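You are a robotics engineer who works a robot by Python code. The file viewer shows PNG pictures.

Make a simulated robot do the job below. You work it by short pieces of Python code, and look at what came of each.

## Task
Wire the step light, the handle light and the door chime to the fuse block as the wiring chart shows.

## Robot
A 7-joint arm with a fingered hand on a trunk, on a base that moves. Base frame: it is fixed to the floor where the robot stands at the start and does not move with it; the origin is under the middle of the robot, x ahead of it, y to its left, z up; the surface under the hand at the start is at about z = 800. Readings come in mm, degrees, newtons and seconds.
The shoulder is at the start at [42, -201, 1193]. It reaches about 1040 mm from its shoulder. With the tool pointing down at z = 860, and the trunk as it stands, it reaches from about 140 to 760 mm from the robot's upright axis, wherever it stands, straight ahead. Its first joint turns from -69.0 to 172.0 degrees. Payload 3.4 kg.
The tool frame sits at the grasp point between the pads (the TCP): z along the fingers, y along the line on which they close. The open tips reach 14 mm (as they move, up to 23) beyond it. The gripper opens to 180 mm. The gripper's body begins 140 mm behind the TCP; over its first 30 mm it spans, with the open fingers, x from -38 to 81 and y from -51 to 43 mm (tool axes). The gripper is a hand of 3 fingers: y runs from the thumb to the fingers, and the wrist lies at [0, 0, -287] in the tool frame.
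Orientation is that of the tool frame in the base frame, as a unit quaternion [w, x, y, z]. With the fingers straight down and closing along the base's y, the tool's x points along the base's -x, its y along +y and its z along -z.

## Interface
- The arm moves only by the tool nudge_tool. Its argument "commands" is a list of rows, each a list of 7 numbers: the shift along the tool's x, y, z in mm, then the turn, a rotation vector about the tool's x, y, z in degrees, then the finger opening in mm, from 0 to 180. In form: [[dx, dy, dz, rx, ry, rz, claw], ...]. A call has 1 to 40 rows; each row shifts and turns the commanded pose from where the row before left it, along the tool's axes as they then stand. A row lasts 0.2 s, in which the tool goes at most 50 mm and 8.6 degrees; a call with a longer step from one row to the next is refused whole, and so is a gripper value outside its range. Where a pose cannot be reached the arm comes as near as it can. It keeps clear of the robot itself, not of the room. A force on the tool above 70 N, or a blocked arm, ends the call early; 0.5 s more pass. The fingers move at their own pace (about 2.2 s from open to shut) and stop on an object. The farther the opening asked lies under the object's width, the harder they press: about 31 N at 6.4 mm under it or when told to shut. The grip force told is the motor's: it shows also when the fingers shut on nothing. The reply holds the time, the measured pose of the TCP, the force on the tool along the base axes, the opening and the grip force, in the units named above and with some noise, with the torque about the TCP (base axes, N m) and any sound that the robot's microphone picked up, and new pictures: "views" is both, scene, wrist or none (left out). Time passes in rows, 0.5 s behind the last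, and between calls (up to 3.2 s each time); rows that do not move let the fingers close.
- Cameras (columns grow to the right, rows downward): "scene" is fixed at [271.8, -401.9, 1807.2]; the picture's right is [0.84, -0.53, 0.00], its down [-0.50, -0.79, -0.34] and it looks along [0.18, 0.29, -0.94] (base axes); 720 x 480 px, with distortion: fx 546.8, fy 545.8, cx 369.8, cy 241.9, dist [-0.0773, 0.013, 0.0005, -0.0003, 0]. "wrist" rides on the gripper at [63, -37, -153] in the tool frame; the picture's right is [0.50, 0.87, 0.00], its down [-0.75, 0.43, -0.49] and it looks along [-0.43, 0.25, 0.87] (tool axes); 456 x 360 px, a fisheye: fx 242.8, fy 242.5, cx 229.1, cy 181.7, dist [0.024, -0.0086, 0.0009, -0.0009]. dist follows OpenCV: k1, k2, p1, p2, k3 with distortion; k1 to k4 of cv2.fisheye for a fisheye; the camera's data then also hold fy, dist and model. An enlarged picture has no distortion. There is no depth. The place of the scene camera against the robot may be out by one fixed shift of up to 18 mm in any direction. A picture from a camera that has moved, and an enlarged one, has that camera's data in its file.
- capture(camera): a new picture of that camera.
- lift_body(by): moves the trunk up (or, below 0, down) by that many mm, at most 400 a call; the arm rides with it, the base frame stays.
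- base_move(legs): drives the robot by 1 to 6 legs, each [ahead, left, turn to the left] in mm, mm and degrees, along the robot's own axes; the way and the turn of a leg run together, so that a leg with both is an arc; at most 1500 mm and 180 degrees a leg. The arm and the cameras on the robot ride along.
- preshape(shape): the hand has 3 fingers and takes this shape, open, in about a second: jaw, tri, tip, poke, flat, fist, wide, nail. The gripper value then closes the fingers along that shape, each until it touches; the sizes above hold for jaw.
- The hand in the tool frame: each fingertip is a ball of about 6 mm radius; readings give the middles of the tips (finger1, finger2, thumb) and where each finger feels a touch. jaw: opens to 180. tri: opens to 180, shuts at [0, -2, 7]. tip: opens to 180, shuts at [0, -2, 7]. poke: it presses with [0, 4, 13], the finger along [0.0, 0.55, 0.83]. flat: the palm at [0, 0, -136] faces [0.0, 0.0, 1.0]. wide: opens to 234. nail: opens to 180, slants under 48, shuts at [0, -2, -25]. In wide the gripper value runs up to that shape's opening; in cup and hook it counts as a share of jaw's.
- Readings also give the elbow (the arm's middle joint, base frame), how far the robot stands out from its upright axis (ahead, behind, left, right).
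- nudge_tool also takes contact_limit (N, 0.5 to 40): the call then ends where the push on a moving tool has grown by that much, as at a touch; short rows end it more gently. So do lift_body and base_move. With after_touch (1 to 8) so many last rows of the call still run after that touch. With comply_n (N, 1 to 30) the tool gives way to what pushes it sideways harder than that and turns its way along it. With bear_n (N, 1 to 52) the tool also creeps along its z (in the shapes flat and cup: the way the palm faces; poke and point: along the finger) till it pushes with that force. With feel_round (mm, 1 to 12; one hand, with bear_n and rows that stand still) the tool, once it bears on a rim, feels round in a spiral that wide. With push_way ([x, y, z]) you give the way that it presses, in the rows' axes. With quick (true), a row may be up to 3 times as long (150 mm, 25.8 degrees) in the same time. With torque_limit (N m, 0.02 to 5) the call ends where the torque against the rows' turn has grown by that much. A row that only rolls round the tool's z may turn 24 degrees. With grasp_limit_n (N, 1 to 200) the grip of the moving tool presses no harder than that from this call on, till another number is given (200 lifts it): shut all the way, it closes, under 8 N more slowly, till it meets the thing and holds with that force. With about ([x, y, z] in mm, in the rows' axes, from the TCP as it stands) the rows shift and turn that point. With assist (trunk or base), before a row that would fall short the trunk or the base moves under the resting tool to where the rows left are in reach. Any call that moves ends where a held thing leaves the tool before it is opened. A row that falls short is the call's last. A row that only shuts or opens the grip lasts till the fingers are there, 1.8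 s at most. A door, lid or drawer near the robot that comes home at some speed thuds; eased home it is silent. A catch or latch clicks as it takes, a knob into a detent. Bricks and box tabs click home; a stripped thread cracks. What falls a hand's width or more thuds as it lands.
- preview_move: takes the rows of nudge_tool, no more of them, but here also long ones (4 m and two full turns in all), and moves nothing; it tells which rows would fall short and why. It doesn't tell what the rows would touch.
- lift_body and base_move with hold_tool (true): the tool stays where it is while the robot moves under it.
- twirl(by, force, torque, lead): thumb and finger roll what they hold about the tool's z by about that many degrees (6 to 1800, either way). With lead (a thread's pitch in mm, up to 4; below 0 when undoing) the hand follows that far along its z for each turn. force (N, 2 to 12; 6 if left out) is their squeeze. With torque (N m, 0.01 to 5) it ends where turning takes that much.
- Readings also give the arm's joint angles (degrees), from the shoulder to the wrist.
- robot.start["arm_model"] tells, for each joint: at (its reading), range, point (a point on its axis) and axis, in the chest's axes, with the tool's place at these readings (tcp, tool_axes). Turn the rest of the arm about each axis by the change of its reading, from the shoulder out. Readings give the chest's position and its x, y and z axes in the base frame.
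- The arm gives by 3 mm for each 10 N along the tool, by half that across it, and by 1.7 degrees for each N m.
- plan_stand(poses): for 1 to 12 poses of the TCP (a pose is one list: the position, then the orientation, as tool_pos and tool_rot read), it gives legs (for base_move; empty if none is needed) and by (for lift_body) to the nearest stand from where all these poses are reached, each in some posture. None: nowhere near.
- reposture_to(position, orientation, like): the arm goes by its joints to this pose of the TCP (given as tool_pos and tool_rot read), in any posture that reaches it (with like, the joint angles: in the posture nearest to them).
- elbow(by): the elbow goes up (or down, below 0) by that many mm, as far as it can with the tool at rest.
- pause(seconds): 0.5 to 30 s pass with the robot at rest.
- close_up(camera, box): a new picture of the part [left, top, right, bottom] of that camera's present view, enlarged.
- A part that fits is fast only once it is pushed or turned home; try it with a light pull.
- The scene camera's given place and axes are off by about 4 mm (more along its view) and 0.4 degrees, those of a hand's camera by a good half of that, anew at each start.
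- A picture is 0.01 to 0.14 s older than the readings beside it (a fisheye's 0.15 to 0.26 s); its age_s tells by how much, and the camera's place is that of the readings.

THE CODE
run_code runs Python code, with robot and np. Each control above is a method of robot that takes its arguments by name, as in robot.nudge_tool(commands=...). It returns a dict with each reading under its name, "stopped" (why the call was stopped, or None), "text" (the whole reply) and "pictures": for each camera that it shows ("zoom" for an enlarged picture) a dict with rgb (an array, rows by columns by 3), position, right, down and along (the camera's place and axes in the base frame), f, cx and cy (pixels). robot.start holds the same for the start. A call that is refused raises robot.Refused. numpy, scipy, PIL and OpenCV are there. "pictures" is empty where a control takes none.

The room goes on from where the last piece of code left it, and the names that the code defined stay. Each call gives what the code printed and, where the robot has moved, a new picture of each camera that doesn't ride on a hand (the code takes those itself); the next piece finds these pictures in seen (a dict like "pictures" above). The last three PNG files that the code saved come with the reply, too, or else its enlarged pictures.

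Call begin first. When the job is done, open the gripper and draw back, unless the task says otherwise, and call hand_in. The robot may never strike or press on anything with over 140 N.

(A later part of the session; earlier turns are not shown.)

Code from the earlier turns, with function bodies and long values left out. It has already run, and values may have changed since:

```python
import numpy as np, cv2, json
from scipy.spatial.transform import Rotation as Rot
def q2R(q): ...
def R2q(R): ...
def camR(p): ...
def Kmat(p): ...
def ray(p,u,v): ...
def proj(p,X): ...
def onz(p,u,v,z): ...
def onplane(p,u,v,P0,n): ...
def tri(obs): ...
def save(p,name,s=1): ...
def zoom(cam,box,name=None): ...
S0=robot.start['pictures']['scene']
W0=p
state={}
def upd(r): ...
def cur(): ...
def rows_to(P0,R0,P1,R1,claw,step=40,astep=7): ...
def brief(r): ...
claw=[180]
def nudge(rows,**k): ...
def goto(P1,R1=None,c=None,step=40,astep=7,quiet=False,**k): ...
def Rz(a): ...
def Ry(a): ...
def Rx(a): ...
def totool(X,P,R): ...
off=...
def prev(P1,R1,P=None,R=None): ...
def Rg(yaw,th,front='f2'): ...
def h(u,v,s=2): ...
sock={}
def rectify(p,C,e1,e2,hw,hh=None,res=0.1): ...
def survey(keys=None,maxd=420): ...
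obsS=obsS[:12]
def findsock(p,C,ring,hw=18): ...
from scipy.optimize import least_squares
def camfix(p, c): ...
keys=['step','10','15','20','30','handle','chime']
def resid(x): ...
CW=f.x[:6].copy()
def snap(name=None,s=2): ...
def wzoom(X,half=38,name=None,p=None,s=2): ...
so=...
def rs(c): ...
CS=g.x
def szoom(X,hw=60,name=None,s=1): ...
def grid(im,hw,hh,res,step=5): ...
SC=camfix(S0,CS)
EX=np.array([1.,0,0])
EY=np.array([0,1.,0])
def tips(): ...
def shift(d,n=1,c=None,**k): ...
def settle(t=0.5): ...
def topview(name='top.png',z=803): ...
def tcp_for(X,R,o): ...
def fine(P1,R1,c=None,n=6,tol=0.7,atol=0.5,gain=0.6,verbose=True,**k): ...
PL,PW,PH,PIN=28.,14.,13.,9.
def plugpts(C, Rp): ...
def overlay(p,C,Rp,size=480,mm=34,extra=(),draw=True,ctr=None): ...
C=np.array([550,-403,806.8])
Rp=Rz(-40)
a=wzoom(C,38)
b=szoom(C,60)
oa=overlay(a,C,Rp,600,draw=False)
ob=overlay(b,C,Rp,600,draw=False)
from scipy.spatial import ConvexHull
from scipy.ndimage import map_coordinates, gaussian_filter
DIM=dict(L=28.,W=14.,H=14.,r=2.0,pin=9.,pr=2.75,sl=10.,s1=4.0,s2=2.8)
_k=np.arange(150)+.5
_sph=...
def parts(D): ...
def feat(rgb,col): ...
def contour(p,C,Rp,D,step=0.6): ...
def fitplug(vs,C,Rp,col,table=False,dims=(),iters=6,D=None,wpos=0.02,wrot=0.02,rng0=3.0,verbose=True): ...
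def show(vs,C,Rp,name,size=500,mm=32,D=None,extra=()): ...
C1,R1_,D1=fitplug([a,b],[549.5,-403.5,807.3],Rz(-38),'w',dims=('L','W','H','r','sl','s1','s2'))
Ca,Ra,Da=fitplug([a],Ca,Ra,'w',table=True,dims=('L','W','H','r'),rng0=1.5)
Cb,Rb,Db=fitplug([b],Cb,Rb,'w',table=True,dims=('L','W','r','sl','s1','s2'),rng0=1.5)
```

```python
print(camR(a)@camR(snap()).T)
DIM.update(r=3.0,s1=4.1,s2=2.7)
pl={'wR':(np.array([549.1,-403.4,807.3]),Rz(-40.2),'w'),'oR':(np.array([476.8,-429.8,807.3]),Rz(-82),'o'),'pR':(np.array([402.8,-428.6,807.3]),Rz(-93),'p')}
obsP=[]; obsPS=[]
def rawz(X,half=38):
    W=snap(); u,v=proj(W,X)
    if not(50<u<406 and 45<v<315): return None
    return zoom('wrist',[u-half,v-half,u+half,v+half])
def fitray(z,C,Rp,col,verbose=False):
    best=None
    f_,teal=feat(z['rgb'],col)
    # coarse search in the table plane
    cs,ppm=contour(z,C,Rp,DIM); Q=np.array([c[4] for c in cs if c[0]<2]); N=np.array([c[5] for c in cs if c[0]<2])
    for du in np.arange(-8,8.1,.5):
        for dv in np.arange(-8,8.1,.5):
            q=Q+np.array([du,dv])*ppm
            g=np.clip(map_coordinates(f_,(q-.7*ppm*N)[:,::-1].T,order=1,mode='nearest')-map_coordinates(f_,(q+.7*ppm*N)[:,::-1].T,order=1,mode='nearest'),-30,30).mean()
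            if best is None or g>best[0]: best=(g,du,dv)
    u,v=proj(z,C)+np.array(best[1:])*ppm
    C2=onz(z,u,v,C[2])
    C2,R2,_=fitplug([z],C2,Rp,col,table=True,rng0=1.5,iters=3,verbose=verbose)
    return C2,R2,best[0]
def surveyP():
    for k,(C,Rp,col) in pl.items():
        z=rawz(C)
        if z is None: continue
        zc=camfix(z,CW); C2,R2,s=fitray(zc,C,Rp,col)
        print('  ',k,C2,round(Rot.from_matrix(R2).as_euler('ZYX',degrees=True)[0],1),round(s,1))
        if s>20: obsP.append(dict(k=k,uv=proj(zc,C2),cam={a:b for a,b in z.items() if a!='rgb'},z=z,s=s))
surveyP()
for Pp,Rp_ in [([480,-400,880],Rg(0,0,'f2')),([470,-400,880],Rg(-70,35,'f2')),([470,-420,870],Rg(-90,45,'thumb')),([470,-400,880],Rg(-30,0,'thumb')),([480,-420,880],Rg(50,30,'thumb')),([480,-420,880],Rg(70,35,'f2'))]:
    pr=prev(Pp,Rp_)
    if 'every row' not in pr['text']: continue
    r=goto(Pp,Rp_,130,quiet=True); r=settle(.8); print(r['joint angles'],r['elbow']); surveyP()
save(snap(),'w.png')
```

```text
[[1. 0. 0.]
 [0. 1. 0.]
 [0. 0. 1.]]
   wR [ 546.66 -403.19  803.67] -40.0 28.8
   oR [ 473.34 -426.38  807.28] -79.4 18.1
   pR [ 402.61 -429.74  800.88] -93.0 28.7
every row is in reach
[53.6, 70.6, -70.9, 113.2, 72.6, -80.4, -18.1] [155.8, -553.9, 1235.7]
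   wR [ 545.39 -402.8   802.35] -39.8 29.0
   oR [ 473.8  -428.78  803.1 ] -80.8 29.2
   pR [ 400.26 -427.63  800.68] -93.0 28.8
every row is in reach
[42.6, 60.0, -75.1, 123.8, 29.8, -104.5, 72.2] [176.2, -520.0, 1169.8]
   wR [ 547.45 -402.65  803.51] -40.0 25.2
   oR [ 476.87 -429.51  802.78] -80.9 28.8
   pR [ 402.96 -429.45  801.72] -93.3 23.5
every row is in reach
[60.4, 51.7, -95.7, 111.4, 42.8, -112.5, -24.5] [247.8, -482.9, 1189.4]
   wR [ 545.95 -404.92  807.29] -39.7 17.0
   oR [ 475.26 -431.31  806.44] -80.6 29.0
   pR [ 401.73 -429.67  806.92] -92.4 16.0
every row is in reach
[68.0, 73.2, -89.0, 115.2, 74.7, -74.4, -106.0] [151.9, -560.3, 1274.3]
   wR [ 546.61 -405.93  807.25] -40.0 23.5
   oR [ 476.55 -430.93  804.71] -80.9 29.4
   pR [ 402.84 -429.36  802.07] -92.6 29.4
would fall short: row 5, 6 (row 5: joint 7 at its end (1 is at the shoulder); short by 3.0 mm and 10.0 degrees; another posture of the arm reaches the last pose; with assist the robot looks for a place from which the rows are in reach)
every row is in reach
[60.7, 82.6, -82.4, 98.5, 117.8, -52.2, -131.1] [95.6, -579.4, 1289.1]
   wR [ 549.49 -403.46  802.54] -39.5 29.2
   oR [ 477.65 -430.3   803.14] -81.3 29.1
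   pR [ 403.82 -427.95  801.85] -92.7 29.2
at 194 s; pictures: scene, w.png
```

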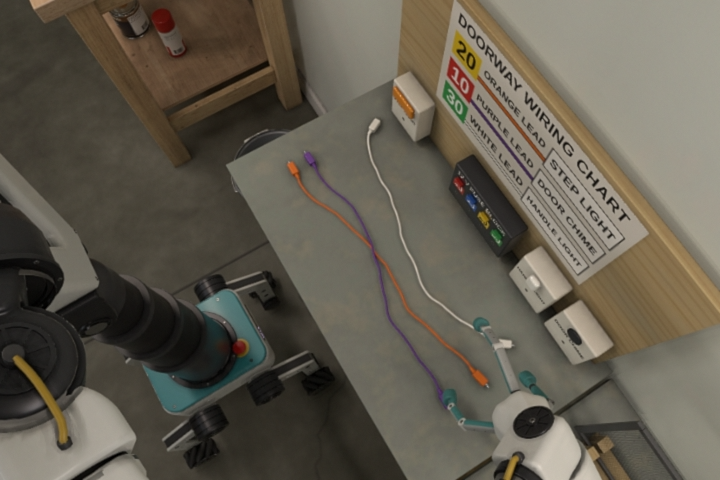

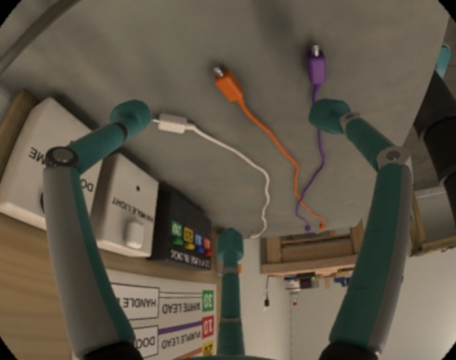

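```python
keys2=keys+['wR','oR','pR']
allobs=obsS+[o for o in obsP if o['s']>25]
def resid(x,wz):
    c=x[:6]; out=[]
    for o in allobs:
        X=x[6+3*keys2.index(o['k']):][:3]
        oo,d=ray(camfix(o['cam'],c),*o['uv']); v=X-oo
        out+=list(v-d*(v@d))
    return np.r_[out,c[:3]/3*0.3,c[3:]/0.3*0.3,wz*(x[6+21:].reshape(-1,3)[:,2]-807.3)]
x0=np.r_[CW,np.concatenate([sock[k] for k in keys]),np.concatenate([pl[k][0] for k in ['wR','oR','pR']])]
for wz in (0,1):
    f=least_squares(resid,x0,args=(wz,),loss='soft_l1',f_scale=0.5)
    print(wz,f.x[:6],f.cost); print(f.x[6:].reshape(-1,3))
    rr=resid(f.x,wz)[:-9].reshape(-1,3); print(np.round(np.linalg.norm(rr,axis=1),2))
```

```text
0 [ 1.2  -1.49 -2.83  0.1  -0.5   0.14] 8.181547916637747
[[ 640.51   67.78  842.83]
 [ 635.72 -123.3   843.18]
 [ 635.05 -163.33  843.2 ]
 [ 634.02 -203.49  843.27]
 [ 633.1  -243.43  843.31]
 [ 629.54 -348.18  843.93]
 [ 626.76 -457.68  844.21]
 [ 548.57 -403.49  804.09]
 [ 476.79 -429.72  804.33]
 [ 402.01 -428.41  804.07]]
[0.14 0.29 0.37 0.2  0.31 0.64 0.48 0.44 0.32 0.09 0.72 0.42 0.21 0.06 0.17 0.38 0.45 0.77 0.43 0.21 0.3  0.36 0.42 0.15 0.31 0.29 0.58 0.62 0.16 0.54 0.13
 0.49 0.52 0.73 0.73 0.81 1.   0.75 0.67 1.87 1.94 1.53 0.35 0.33 0.86 0.36 0.37 1.03 0.77 1.11]
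1 [ 1.33  0.41 -3.5   0.31 -0.51  0.11] 10.83287938029563
[[ 639.57   67.73  843.74]
 [ 634.93 -123.26  844.22]
 [ 634.3  -163.26  844.24]
 [ 633.33 -203.42  844.3 ]
 [ 632.51 -243.34  844.28]
 [ 628.58 -348.05  845.12]
 [ 625.6  -457.29  845.53]
 [ 548.13 -403.22  805.79]
 [ 476.78 -429.15  805.91]
 [ 402.03 -428.33  806.25]]
[0.28 0.36 0.46 0.34 0.54 0.81 0.59 0.53 0.4  0.21 0.86 0.56 0.2  0.3  0.42 0.62 0.48 0.63 0.22 0.2  0.29 0.39 0.48 0.12 0.31 0.33 0.83 0.91 0.15 0.52 0.3
 0.72 0.88 1.   0.96 0.96 1.05 0.77 0.73 1.43 1.41 1.28 0.67 0.21 0.33 0.41 0.51 1.45 1.17 1.19]
at 194 s; pictures: none, as the robot has not moved
```

```python
def camfix(p,c):
    q=dict(p); C=camR(p); q['position']=np.array(p['position'])+C.T@c[:3]
    C2=(C.T@Rot.from_rotvec(np.radians(c[3:6])).as_matrix()).T
    q['right'],q['down'],q['along']=C2
    if len(c)>6:
        q['f']=p['f']*(1+c[6]/100)
        if 'fy' in p: q['fy']=p['fy']*(1+c[6]/100)
    return q
def resid(x,wz):
    c=x[:7]; out=[]
    for o in allobs:
        X=x[7+3*keys2.index(o['k']):][:3]
        oo,d=ray(camfix(o['cam'],c),*o['uv']); v=X-oo
        out+=list(v-d*(v@d))
    return np.r_[out,c[:3]/3*0.3,c[3:6]/0.3*0.3,wz*(x[7+21:].reshape(-1,3)[:,2]-807.3)]
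x0=np.r_[CW,0,np.concatenate([sock[k] for k in keys]),np.concatenate([pl[k][0] for k in ['wR','oR','pR']])]
for wz in (0,2):
    f=least_squares(resid,x0,args=(wz,),loss='soft_l1',f_scale=0.5)
    print(wz,f.x[:7],f.cost); print(f.x[7:].reshape(-1,3))
    rr=resid(f.x,wz)[:-9].reshape(-1,3); print(np.round(np.linalg.norm(rr,axis=1),2))
print([(o['k'],round(o['s'])) for o in allobs[37:]])
save(np.vstack([np.hstack([cv2.resize(o['z']['rgb'],(300,300)) for o in obsP[i:i+5]]) for i in (0,5,10)]),'z1.png')
```

```text
0 [ 1.12 -1.3  -1.1   0.14 -0.49  0.14 -0.64] 8.112529239345282
[[ 640.59   67.82  842.84]
 [ 635.75 -123.29  843.16]
 [ 635.05 -163.31  843.19]
 [ 633.99 -203.48  843.27]
 [ 633.06 -243.42  843.32]
 [ 629.57 -348.12  843.92]
 [ 626.71 -457.69  844.21]
 [ 548.48 -403.5   804.18]
 [ 476.78 -429.64  804.53]
 [ 402.27 -428.31  804.36]]
[0.16 0.27 0.36 0.21 0.31 0.54 0.42 0.39 0.37 0.08 0.69 0.47 0.15 0.07 0.2  0.47 0.41 0.81 0.49 0.23 0.33 0.39 0.43 0.18 0.35 0.31 0.7  0.65 0.18 0.6  0.16
 0.5  0.56 0.75 0.73 0.81 0.92 0.71 0.55 1.84 1.91 1.52 0.36 0.29 0.86 0.36 0.3  1.07 0.83 1.12]
2 [ 1.07  1.38  2.34  0.5  -0.47  0.11 -2.17] 10.77570299103937
[[ 639.7    67.87  843.88]
 [ 634.9  -123.25  844.35]
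 [ 634.22 -163.22  844.37]
 [ 633.15 -203.39  844.46]
 [ 632.33 -243.29  844.47]
 [ 628.5  -347.78  845.3 ]
 [ 625.24 -457.27  845.77]
 [ 547.15 -402.96  807.02]
 [ 476.69 -428.74  807.09]
 [ 402.92 -427.92  807.21]]
[0.42 0.44 0.55 0.47 0.63 0.49 0.42 0.41 0.63 0.21 0.67 0.77 0.22 0.41 0.61 1.   0.46 0.75 0.34 0.26 0.39 0.45 0.49 0.22 0.45 0.36 1.29 1.12 0.21 0.74 0.51
 0.79 1.07 1.12 0.98 0.97 0.82 0.68 0.32 1.01 1.21 1.01 0.92 0.23 0.44 0.35 0.15 2.27 1.5  1.15]
[('wR', 29), ('pR', 29), ('wR', 29), ('oR', 29), ('pR', 29), ('wR', 25), ('oR', 29), ('oR', 29), ('oR', 29), ('pR', 29), ('wR', 29), ('oR', 29), ('pR', 29)]
at 194 s; pictures: z1.png
```

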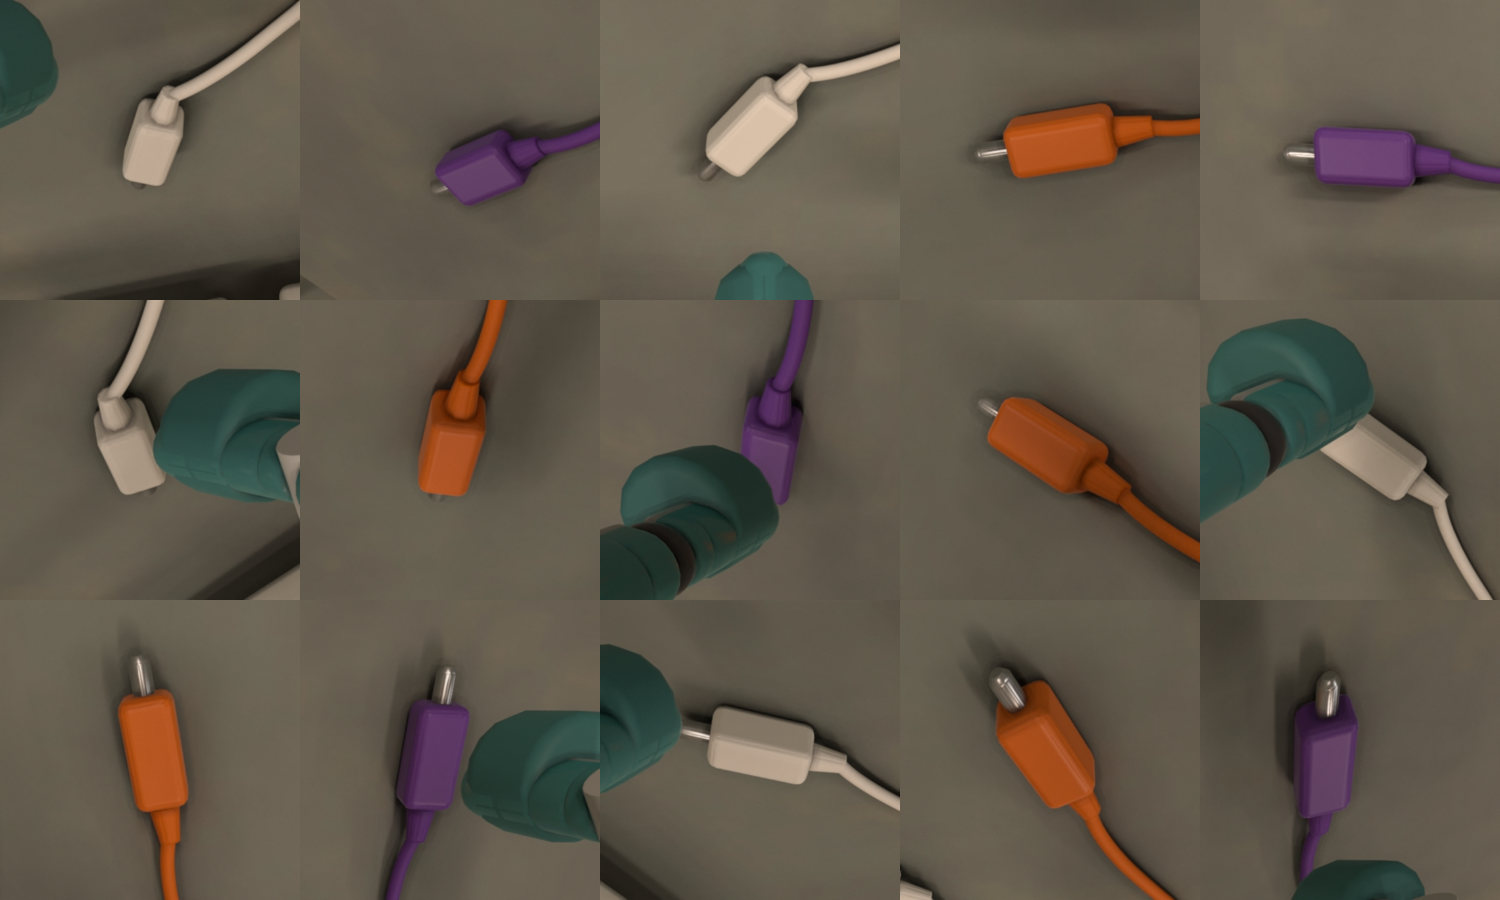

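```python
def resid(x,wz):
    c=x[:6]; out=[]
    for o in allobs:
        X=x[6+3*keys2.index(o['k']):][:3]
        oo,d=ray(camfix(o['cam'],c),*o['uv']); v=X-oo
        out+=list(v-d*(v@d))
    return np.r_[out,c[:3]/3*0.3,c[3:]/0.3*0.3,wz*(x[6+21:].reshape(-1,3)[:,2]-807.3)]
x0=np.r_[CW,np.concatenate([sock[k] for k in keys]),np.concatenate([pl[k][0] for k in ['wR','oR','pR']])]
f=least_squares(resid,x0,args=(1,),loss='soft_l1',f_scale=0.5)
CW=f.x[:6].copy()
for i,k in enumerate(keys): sock[k]=f.x[6+3*i:9+3*i].copy()
PX={k:f.x[27+3*i:30+3*i].copy() for i,k in enumerate(['wR','oR','pR'])}
r=goto([480,-300,900],Rg(0,40,'f2'),60)
so2=[(sock[k],p,u,v) for k,p,u,v in so]
for k,(C,Rp,col) in pl.items():
    u,v=proj(SC,C); zr=zoom('scene',[u-60,v-40,u+60,v+40]); zc=camfix(zr,CS)
    C2,R2,s=fitray(zc,C,Rp,col,True); print(k,s)
    if s>20: so2.append((np.r_[PX[k][:2],807.3],zr,*proj(zc,C2)))
def rs(c):
    out=[]
    for X,p,u,v in so2:
        o,d=ray(camfix(p,c),u,v); w=X-o; out+=list(w-d*(w@d))
    return np.r_[out,c[:3]/12*.3,c[3:]/.4*.3]
g=least_squares(rs,np.zeros(6)); CS=g.x; print(CS,np.linalg.norm(rs(CS)[:-6].reshape(-1,3),axis=1))
SC=camfix(S0,CS)
```

```text
stop None t 196.6 pos [481.1, -299.5, 900.0] rot [0.329, 0.246, 0.907, 0.086] F [0.2, -0.1, -0.1] T [0.01, 0.02, 0.01] op 58.7 ff 0.0 J [49.6, 78.3, -97.4, 135.3, 2.5, -57.3, 30.1]
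fit C [ 549.13 -403.37  807.28] yaw,pitch(down+),roll [-40.07   0.01   0.69] n [149] med 0.05 {}
wR 29.14384669942192
fit C [ 477.6  -429.52  807.3 ] yaw,pitch(down+),roll [-80.81   0.1    0.84] n [152] med 0.05 {}
oR 29.14628682137114
fit C [ 403.7  -428.29  807.29] yaw,pitch(down+),roll [-92.98   0.02   1.05] n [151] med 0.05 {}
pR 29.170613656506564
[-2.08 21.91 11.14  0.19 -0.27  0.01] [0.05 0.23 0.35 0.41 0.23 0.47 0.75 0.42 0.5  0.38]
at 197 s; pictures: scene, 351_zoom.png, 352_zoom.png, 353_zoom.png
```

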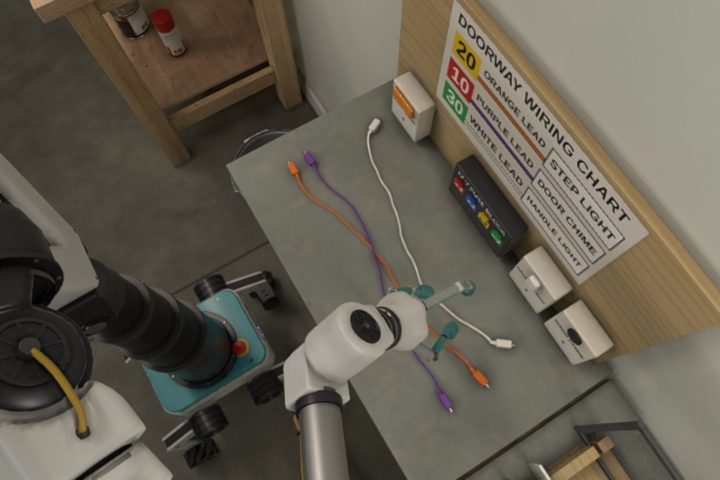

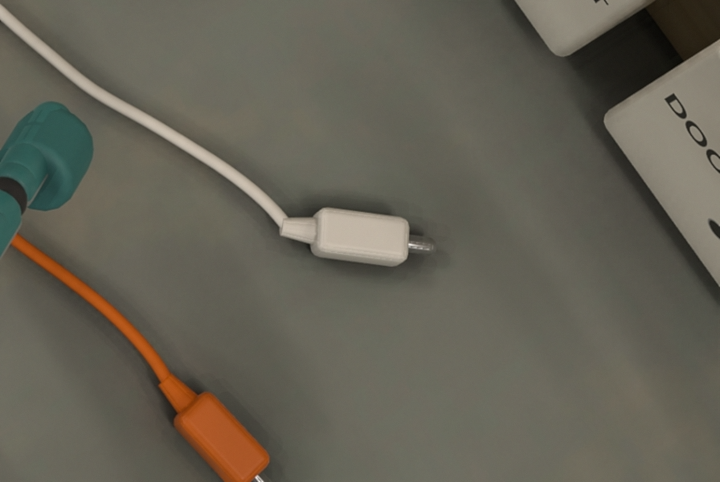

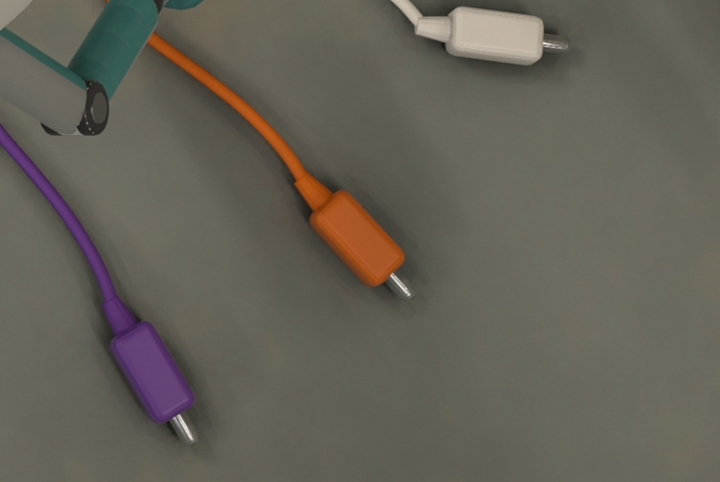

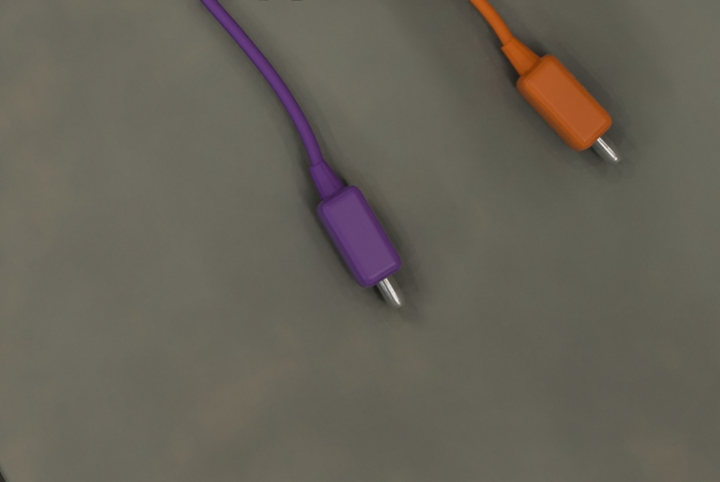

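```python
TH=55
e2=np.array([-.866,.5,0]); pinch=-0.5*15.4*e2+np.array([0,0,7.])
def yawof(Rp): return float(np.degrees(np.arctan2(Rp[1,0],Rp[0,0])))
def sfit(C,Rp,col,name=None):
    z=szoom(C,60); C2,R2,s=fitray(z,np.array(C,float),Rp,col,True); print('score',round(s,1))
    if name: show([z],C2,R2,name)
    return C2,R2
Cp,Rp=sfit(*pl['wR'])
def grasp_pose(Cp,Rp,back=7.5,z=808.3):
    yw=yawof(Rp); R=Rg(yw,TH,'f2'); X=np.array(Cp)-back*(Rz(yw)@EX); X[2]=z
    return X-R@pinch,R
Pg,Rgr=grasp_pose(Cp,Rp); print(Pg)
prev(Pg+[0,0,40],Rgr)
r=goto(Pg+[0,0,45],Rgr,30)
r=fine(Pg+[0,0,16],Rgr,28); r=settle()
a=wzoom(Cp,45); b=szoom(Cp,60)
show([a,b],Cp,Rp,'z1.png',600,45,extra=list(tips()))
print(tips(),r['elbow'],r['joint angles'])
```

```text
fit C [ 547.9  -402.91  807.28] yaw,pitch(down+),roll [-39.97   0.01   0.83] n [149] med 0.05 {}
score 29.2
[ 541.14 -397.24  818.62]
every row is in reach
stop None t 198.6 pos [541.6, -396.8, 863.0] rot [0.46, 0.506, 0.729, -0.038] F [0.3, -0.6, 0.6] T [-0.02, -0.01, 0.03] op 30.1 ff 0.1 J [44.0, 60.6, -94.0, 115.7, -5.6, -87.0, 61.3]
fine 5 [0.46 1.54 0.88] 0.23 None elbow [170.8, -510.8, 1149.1] F [0.2, -0.6, -0.4]
[[ 552.63 -382.17  824.15]
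 [ 554.59 -407.63  847.96]
 [ 530.65 -408.58  823.08]] [170.8, -510.8, 1149.1] [42.0, 58.5, -94.1, 111.7, -7.0, -85.7, 63.2]
at 203 s; pictures: scene, z1.png
```

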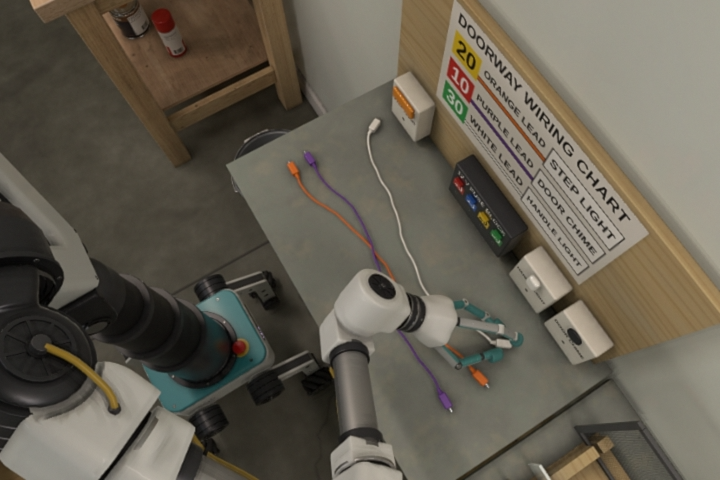

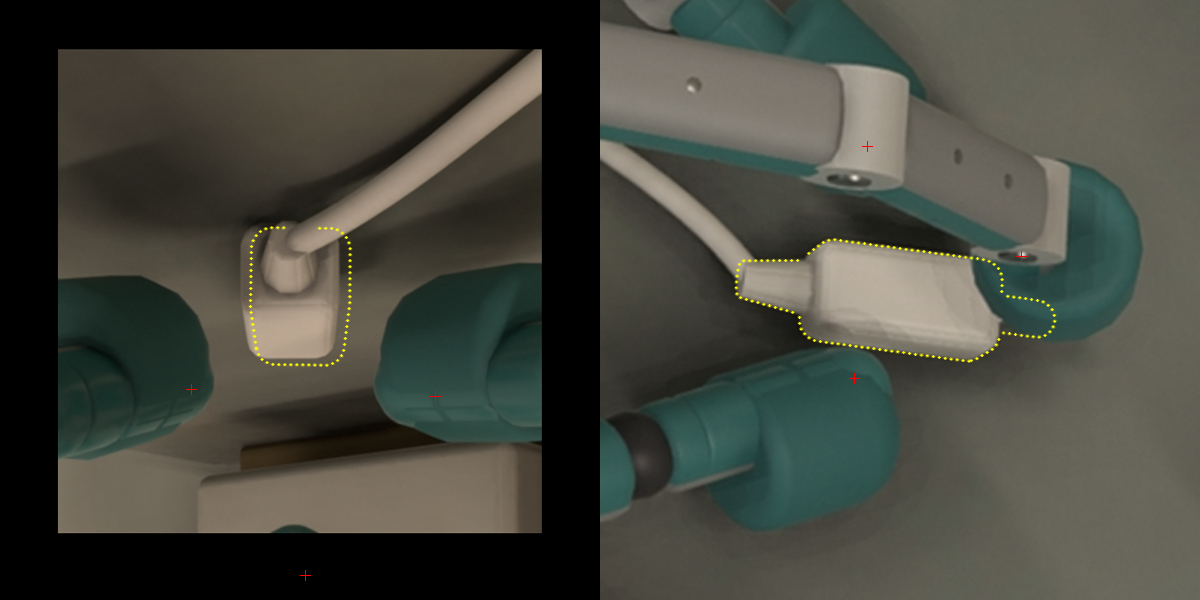

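```python
P,R=cur()
raw=robot.capture(camera='wrist')['pictures']['wrist']
print(R.T@(raw['position']-P), camR(raw)@R)
print(proj(raw,P+R@pinch),proj(camfix(raw,CW),P+R@pinch),CW)
zr=zoom('wrist',[190,120,270,200]); print({k:v for k,v in zr.items() if k!='rgb'})
print(proj(zr,P+R@pinch),proj(camfix(zr,CW),P+R@pinch),proj(zr,tips()),state['fingertips'])
im=zr['rgb'].copy()
for X in tips():
    cv2.drawMarker(im,tuple(int(round(a)) for a in proj(zr,X)),(255,0,0),cv2.MARKER_CROSS,10,1)
    cv2.drawMarker(im,tuple(int(round(a)) for a in proj(camfix(zr,CW),X)),(255,255,0),cv2.MARKER_CROSS,10,1)
save(im,'z1.png',2)
```

```text
[  63.01  -39.71 -151.18] [[ 0.5   0.86  0.  ]
 [-0.75  0.44 -0.49]
 [-0.43  0.25  0.87]]
[233.24 153.79] [233.41 155.11] [ 1.33  0.41 -3.5   0.31 -0.51  0.11]
{'position': array([ 412.3, -290.8,  861.7]), 'right': array([0.64, 0.77, 0.  ]), 'down': array([ 0.08, -0.06,  1.  ]), 'along': array([ 0.76, -0.64, -0.1 ]), 'f': 1345.0, 'cx': 222.5, 'cy': 352.9, 'age_s': 0.22}
[245.52 197.47] [246.44 204.85] [[384.3  185.9 ]
 [237.99 385.55]
 [111.15 178.03]] [[17.0, 10.3, 6.4], [-17.9, 9.5, 7.3], [0.4, -19.8, 7.1]]
at 203 s; pictures: z1.png
```

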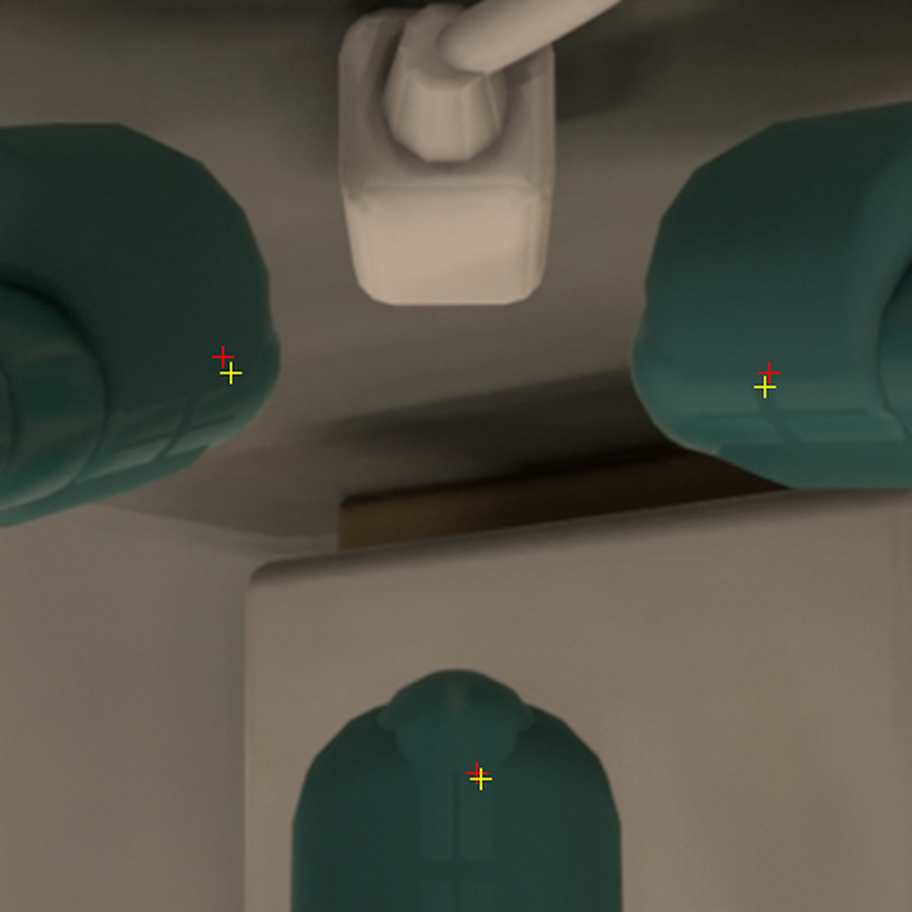

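```python
seenp=set()
for o in obsS:
    key=tuple(o['P'])
    if key in seenp: continue
    seenp.add(key)
    d=o['cam']['position']-o['P']; t=o['R'].T@d
    Cn=np.array([[.5,.866,0],[-.7539,.4347,-.4927],[-.4258,.2478,.8702]])
    dR=Rot.from_matrix((camR(o['cam'])@o['R']).T@Cn).as_rotvec(degrees=True)
    print(t,'base off',o['R']@(t-np.array([63,-37,-153])),'rot tool',dR,'rot base',o['R']@dR)
for i in range(4):
    r=settle(); P,R=cur(); raw=robot.capture(camera='wrist')['pictures']['wrist']
    print(P,raw['position'],R.T@(raw['position']-P),raw['along'].round(4).tolist())
```

```text
[  64.68  -37.18 -152.38] base off [-0.65  0.68 -1.53] rot tool [-0.06 -0.11 -0.  ] rot base [-0.   -0.12  0.  ]
[  62.73  -35.88 -152.26] base off [ 1.08  0.84 -0.05] rot tool [ 0.06 -0.    0.01] rot base [-0.03  0.03 -0.04]
[  62.55  -34.19 -152.62] base off [-1.89  0.96 -1.93] rot tool [ 0.22 -0.2   0.11] rot base [ 0.16 -0.28  0.03]
[  63.9   -34.55 -150.44] base off [-0.84 -0.91 -3.43] rot tool [ 0.11 -0.09  0.09] rot base [ 0.13 -0.11 -0.03]
[  62.8   -36.32 -153.12] base off [-0.63  0.03 -0.35] rot tool [0.16 0.04 0.07] rot base [ 0.06 -0.15 -0.08]
[  64.94  -35.68 -151.82] base off [-0.63  0.05 -2.55] rot tool [ 0.12 -0.17  0.18] rot base [ 0.16 -0.18 -0.13]
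[  64.7   -36.56 -153.3 ] base off [-1.19  1.14 -0.67] rot tool [-0.1  -0.   -0.01] rot base [ 0.05 -0.05  0.07]
[  64.61  -36.98 -152.8 ] base off [-0.63  0.82 -1.25] rot tool [ 0.1  -0.01 -0.04] rot base [-0.08  0.04 -0.05]
[  63.93  -37.31 -153.23] base off [-0.21  0.98 -0.02] rot tool [ 0.07 -0.02  0.01] rot base [ 0.01  0.07 -0.02]
[  63.06  -35.97 -152.53] base off [ 1.05 -0.31  0.3 ] rot tool [ 0.08 -0.15  0.01] rot base [-0.07  0.12 -0.09]
[  64.37  -36.46 -153.95] base off [-1.32  1.16 -0.1 ] rot tool [0.13 0.03 0.03] rot base [-0.04  0.09 -0.09]
[  65.53  -36.24 -153.9 ] base off [-2.26 -0.76 -1.44] rot tool [-0.01 -0.   -0.04] rot base [-0.02 -0.01  0.03]
[ 541.6 -395.7  835.6] [ 412.3 -290.8  861.7] [  63.01  -39.71 -151.18] [0.7618, -0.6403, -0.0987]
[ 541.6 -395.8  835.6] [ 412.3 -290.8  861.7] [  63.08  -39.67 -151.24] [0.7618, -0.6403, -0.0987]
[ 541.6 -395.8  835.6] [ 412.3 -290.8  861.7] [  63.08  -39.67 -151.24] [0.7618, -0.6403, -0.0987]
[ 541.6 -395.8  835.6] [ 412.3 -290.8  861.7] [  63.08  -39.67 -151.24] [0.7618, -0.6403, -0.0987]
at 205 s; pictures: scene
```

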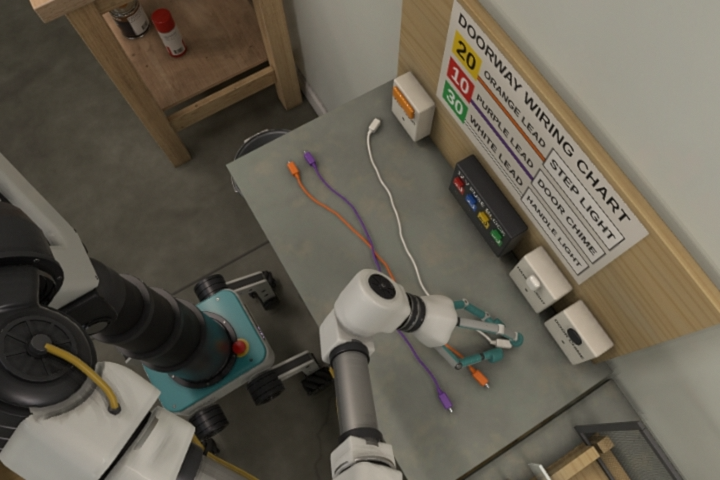

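```python
r=shift([0,0,8])
base=None
for d in ([0,0,0],[1,0,0],[1,0,0],[-1,0,0],[-1,0,0],[0,1,0],[0,1,0],[0,-2,0],[0,0,1],[0,0,1],[0,0,-2],[0,.4,0],[0,.4,0],[0,-.8,0]):
    r=shift(d); r=settle(); P,R=cur()
    zr=camfix(zoom('wrist',[190,90,270,170]),CW)
    if base is None:
        C2,R2,s=fitray(zr,Cp,Rp,'w'); base=(P,zr['position'],zr,proj(zr,C2)); cum=np.zeros(3)
        u0,v0=np.round(base[3]).astype(int); T=zr['rgb'][max(0,v0-60):v0+60,u0-60:u0+60]; off=base[3]-np.array([u0-60,max(0,v0-60)])
    cum+=d
    m=cv2.matchTemplate(zr['rgb'],T,cv2.TM_CCOEFF_NORMED); _,s,_,l=cv2.minMaxLoc(m)
    e=(np.array(l)+off-proj(zr,C2))/7.5
    print(cum,'tool',P-base[0],'cam',zr['position']-base[1],'camTCP',zr['position']+camR(zr).T@(camR(base[2])@(base[0]-base[1]))-base[0],'img err mm',e,round(s,2))
```

```text
[0. 0. 0.] tool [0. 0. 0.] cam [0. 0. 0.] camTCP [-0.01 -0.01 -0.  ] img err mm [0. 0.] 1.0
[1. 0. 0.] tool [ 1.8 -2.3  0.5] cam [ 2.6 -0.8  2.1] camTCP [ 2.52 -0.87  2.06] img err mm [1.03 1.78] 0.99
[2. 0. 0.] tool [ 0.9 -0.7 -1.3] cam [ 2.  -1.1  0.6] camTCP [ 1.99 -1.08  0.51] img err mm [-0.09  0.66] 0.99
[1. 0. 0.] tool [ 0.9 -0.7 -1.3] cam [ 2.  -1.1  0.6] camTCP [ 2.01 -1.08  0.51] img err mm [-0.07  0.65] 0.99
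[0. 0. 0.] tool [ 1.2 -0.1 -0.6] cam [ 1.7 -1.3  1.2] camTCP [ 1.83 -1.19  1.35] img err mm [0.24 2.21] 1.0
[0. 1. 0.] tool [ 1.   0.4 -0.2] cam [0.5 1.2 1.1] camTCP [0.44 1.14 0.91] img err mm [0.52 0.66] 1.0
[0. 2. 0.] tool [-0.6  1.7  0. ] cam [ 1.1  2.9 -0.1] camTCP [ 0.97  2.77 -0.32] img err mm [0.43 0.15] 0.99
[0. 0. 0.] tool [ 0.6 -2.4 -0.4] cam [0.4 0.8 0.4] camTCP [0.44 0.79 0.6 ] img err mm [0.82 0.37] 1.0
[0. 0. 1.] tool [ 0.9 -0.6  1.4] cam [1.2 0.5 2.3] camTCP [1.15 0.49 2.08] img err mm [0.77 0.82] 1.0
[0. 0. 2.] tool [ 1.  -1.   1.9] cam [ 1.2 -0.   2.8] camTCP [1.16 0.01 2.55] img err mm [0.83 0.81] 1.0
[0. 0. 0.] tool [-0.1 -0.1  0.9] cam [ 1.4 -0.5  1.2] camTCP [ 1.47 -0.41  1.17] img err mm [-0.07  1.07] 1.0
[0.  0.4 0. ] tool [-0.1 -0.2  0.9] cam [ 1.4 -0.6  1.3] camTCP [ 1.46 -0.51  1.28] img err mm [-0.15  1.21] 0.99
[0.  0.8 0. ] tool [-0.3 -1.3  0.8] cam [0.4 0.5 1.7] camTCP [0.48 0.61 1.71] img err mm [0.56 1.92] 1.0
[0. 0. 0.] tool [ 0.1 -1.4  0.6] cam [0.8 0.3 1.4] camTCP [0.9  0.43 1.4 ] img err mm [0.42 1.65] 1.0
at 220 s; pictures: scene, 416_zoom.png, 419_zoom.png, 422_zoom.png
```

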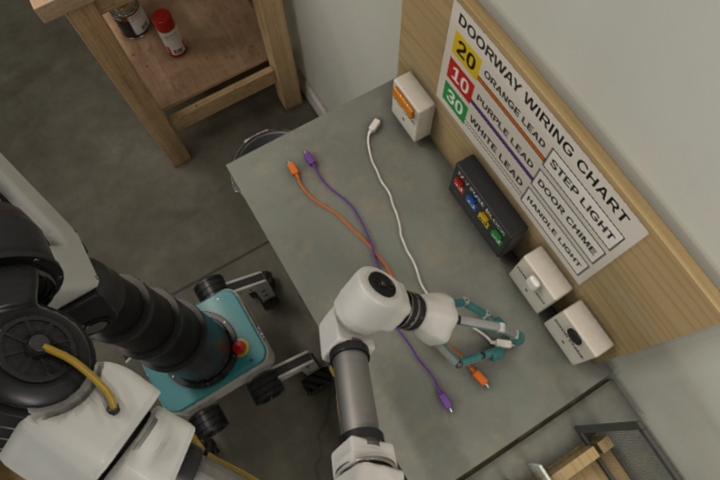

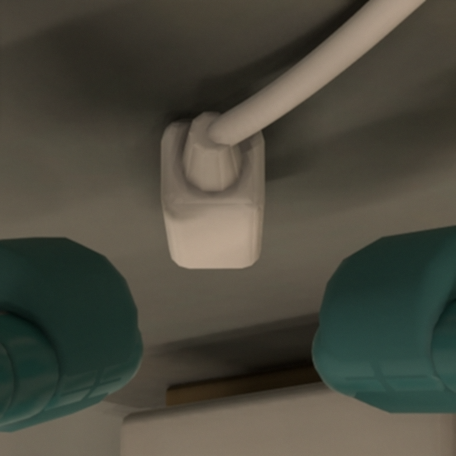

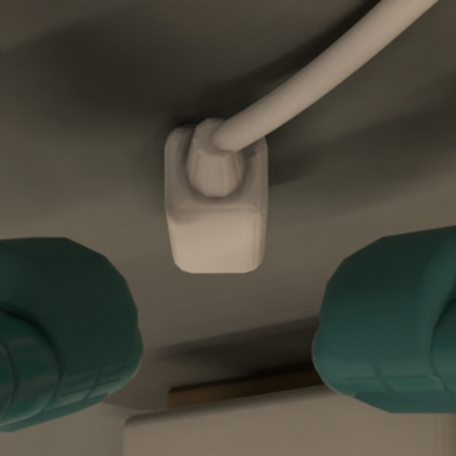

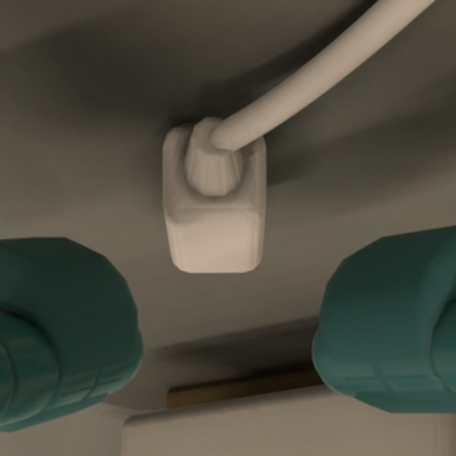

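```python
MT=np.array([63.6,-36.6,-152.7])
MR=Rot.from_matrix([ (camR(o['cam'])@o['R']).T for o in obsS]).mean().as_matrix()  # camera axes in tool axes (columns)
E=dict(P=np.array(state['tool_pos'],float),R=q2R(state['tool_rot']),vp=1.0,vr=0.04)
def cur(): return E['P'].copy(),E['R'].copy()
def meas(): return np.array(state['tool_pos'],float),q2R(state['tool_rot'])
def fuse(Pm,Rm,vp=0.5,vr=0.015):
    if np.linalg.norm(Pm-E['P'])>4: E['vp']=25; print('  (pose off by',np.round(Pm-E['P'],1),')')
    dr=Rot.from_matrix(Rm@E['R'].T).as_rotvec()
    if np.degrees(np.linalg.norm(dr))>0.9: E['vr']=1; print('  (turn off by',np.degrees(dr),')')
    k=E['vp']/(E['vp']+vp); E['P']=E['P']+k*(Pm-E['P']); E['vp']*=1-k
    k=E['vr']/(E['vr']+vr); E['R']=Rot.from_rotvec(k*dr).as_matrix()@E['R']; E['vr']*=1-k
def fusecam():
    raw=robot.capture(camera='wrist')['pictures']['wrist']
    Rm=Rot.from_matrix(camR(raw).T@MR.T).as_matrix(); Pm=raw['position']-E['R']@MT
    fuse(Pm,Rm)
def nudge(rows,cam=True,**k):
    r=upd(robot.nudge_tool(commands=[[float(x) for x in row] for row in rows],**k)); claw[0]=rows[-1][6]
    dist=0;ang=0
    for row in rows:
        E['P']=E['P']+E['R']@np.array(row[:3],float); E['R']=E['R']@Rot.from_rotvec(np.radians(row[3:6])).as_matrix()
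        dist+=np.linalg.norm(row[:3]); ang+=np.linalg.norm(row[3:6])
    E['vp']+=(0.004*dist)**2+(0.01*ang)**2+0.01; E['vr']+=(0.003*ang)**2+(0.0005*dist)**2+0.0002
    odd=r['stopped'] or any(x in k for x in('bear_n','comply_n','feel_round')) or 'fell short' in r['text'] or 'short by' in r['text']
    if odd: E['P'],E['R']=meas(); E['vp']=0.5; E['vr']=0.015; fusecam()
    elif dist+ang>0.3 and np.linalg.norm(r['contact_force'])<2.5:
        fuse(*meas())
        if cam: fusecam()
    return r
def resync():
    E['P'],E['R']=meas(); E['vp']=0.5; E['vr']=0.015; fusecam()
def own(p):
    P,R=cur(); q=dict(p); q['position']=P+R@MT; q['right'],q['down'],q['along']=(R@MR).T
    q=camfix(q,CW); q['P'],q['R']=P,R; return q
def snap(name=None,s=2):
    p=own(robot.capture(camera='wrist')['pictures']['wrist'])
    if name: save(p,name,s)
    return p
WM={k:v for k,v in W0.items() if k!='rgb'}
def wzoom(X,half=38,name=None,p=None,s=2):
    u,v=proj(own(WM),X); u=np.clip(u,half,456-half); v=np.clip(v,half,360-half)
    z=own(zoom('wrist',[u-half,v-half,u+half,v+half]))
    if name: save(z,name,s)
    return z
def fine(P1,R1,c=None,n=3,**k):
    P1=np.array(P1,float)
    for i in range(n):
        P,R=cur()
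        if i>0 and np.linalg.norm(P-P1)<0.3 and np.degrees(Rot.from_matrix(R.T@R1).magnitude())<0.15: break
        r=goto(P1,R1,c,quiet=True,**k)
        if r['stopped']: break
    print('fine',i,np.round(cur()[0]-P1,2),r['stopped'],'elbow',r['elbow'],'F',r['contact_force'])
    return r
for d in ([0,0,3],[0,0,-3],[0,0,-3],[0,0,-3]):
    shift(d); print(cur()[0],meas()[0],E['vp'])
r=fine(Pg+[0,0,14],Rgr,26)
a=wzoom(Cp,45); b=szoom(Cp,60)
show([a,b],Cp,Rp,'z1.png',600,40,extra=list(tips()))
```

```text
[ 541.16 -396.11  846.49] [ 541.8 -396.3  847.3] 0.20040249368326163
[ 541.22 -396.1   843.43] [ 540.4 -395.8  843. ] 0.11429166032695054
[ 541.19 -396.3   840.4 ] [ 541.1 -395.9  840.6] 0.08308213767506516
[ 541.13 -396.12  837.59] [ 541.  -395.4  838.3] 0.06790431106628239
fine 2 [-0.19  0.05 -0.03] None elbow [170.1, -513.1, 1150.9] F [0.4, -0.8, -0.3]
at 224 s; pictures: scene, z1.png
```

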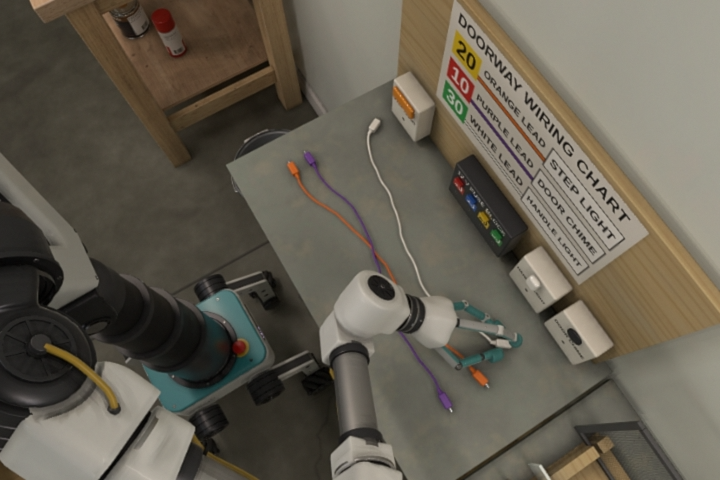

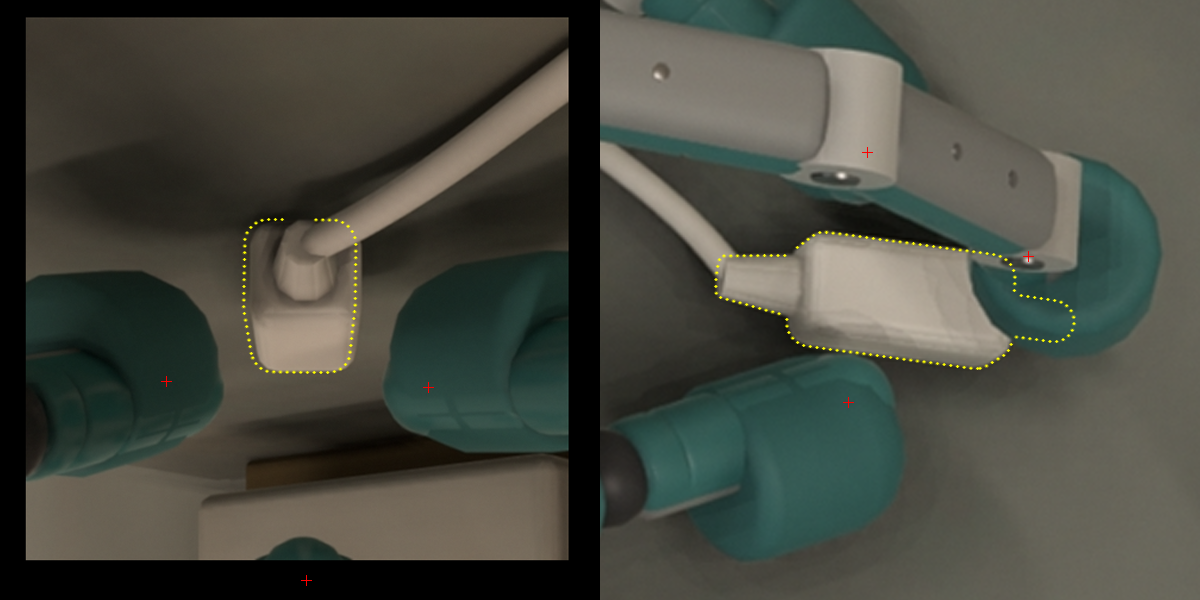

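```python
Pg,Rgr=grasp_pose(Cp,Rp,back=8,z=808.3)
r=goto(Pg+[0,0,5],Rgr,26,step=3,contact_limit=3)
r=goto(Pg,Rgr,26,step=1,contact_limit=2.5); print(r.get('touch'),tips())
a=wzoom(Cp,45,'z1.png')
```

```text
stop None t 225.0 pos [541.6, -397.2, 824.3] rot [0.462, 0.51, 0.725, -0.039] F [0.2, -0.2, 0.0] T [-0.01, -0.01, -0.02] op 26.4 ff 0.2 J [41.5, 57.7, -94.8, 109.8, -8.0, -84.9, 64.3]
stop None t 226.7 pos [540.7, -397.0, 818.2] rot [0.462, 0.51, 0.725, -0.039] F [-0.2, -0.8, 0.6] T [-0.03, 0.05, -0.04] op 26.4 ff 0.0 J [41.1, 57.4, -94.9, 109.0, -8.3, -84.5, 64.7]
[None, None, [4.1, -19.9, 14.2]] [[ 551.79 -384.91  806.96]
 [ 554.26 -407.34  829.94]
 [ 531.18 -409.02  807.06]]
at 227 s; pictures: scene, z1.png
```

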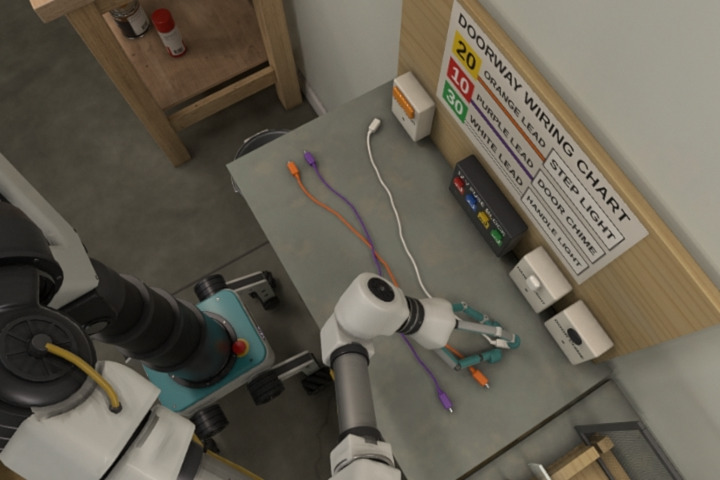

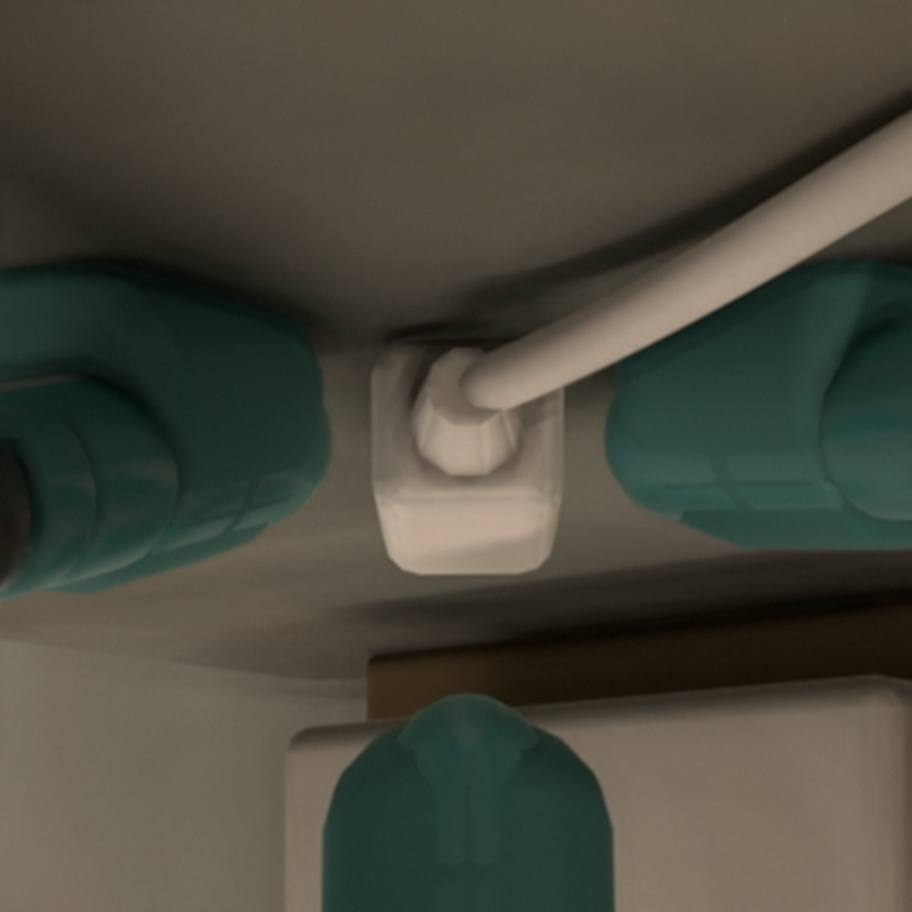

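```python
for c in (21,17,13.5):
    r=nudge([[0,0,0,0,0,0,c]]*2); print(c,r['opening'],r['finger_force'],r['contact_force'],r['fingertips'],r.get('touch'))
a=wzoom(Cp,45); b=szoom(Cp,60)
show([a,b],Cp,Rp,'z1.png',600,36,extra=list(tips()))
```

```text
21 20.1 1.0 [0.6, 0.3, -0.5] [[12.1, 7.3, 6.2], [-12.1, 7.1, 6.2], [0.5, -15.6, 7.0]] [[9.8, 2.2, 5.3], None, [3.1, -10.0, 7.1]]
17 16.5 1.5 [-0.7, 0.3, 0.1] [[13.3, 7.0, 7.4], [-10.0, 6.5, 6.5], [0.4, -13.6, 6.6]] [[10.0, 1.8, 6.6], None, [2.2, -10.4, 7.1]]
13.5 17.7 15.5 [1.5, 0.3, 2.1] [[8.5, 7.2, 5.7], [-2.7, 2.1, 3.2], [0.0, -11.5, 4.7]] [[9.0, 4.4, 5.5], [-0.7, 1.5, 8.0], [2.3, -8.2, 4.4]]
at 230 s; pictures: scene, z1.png
```

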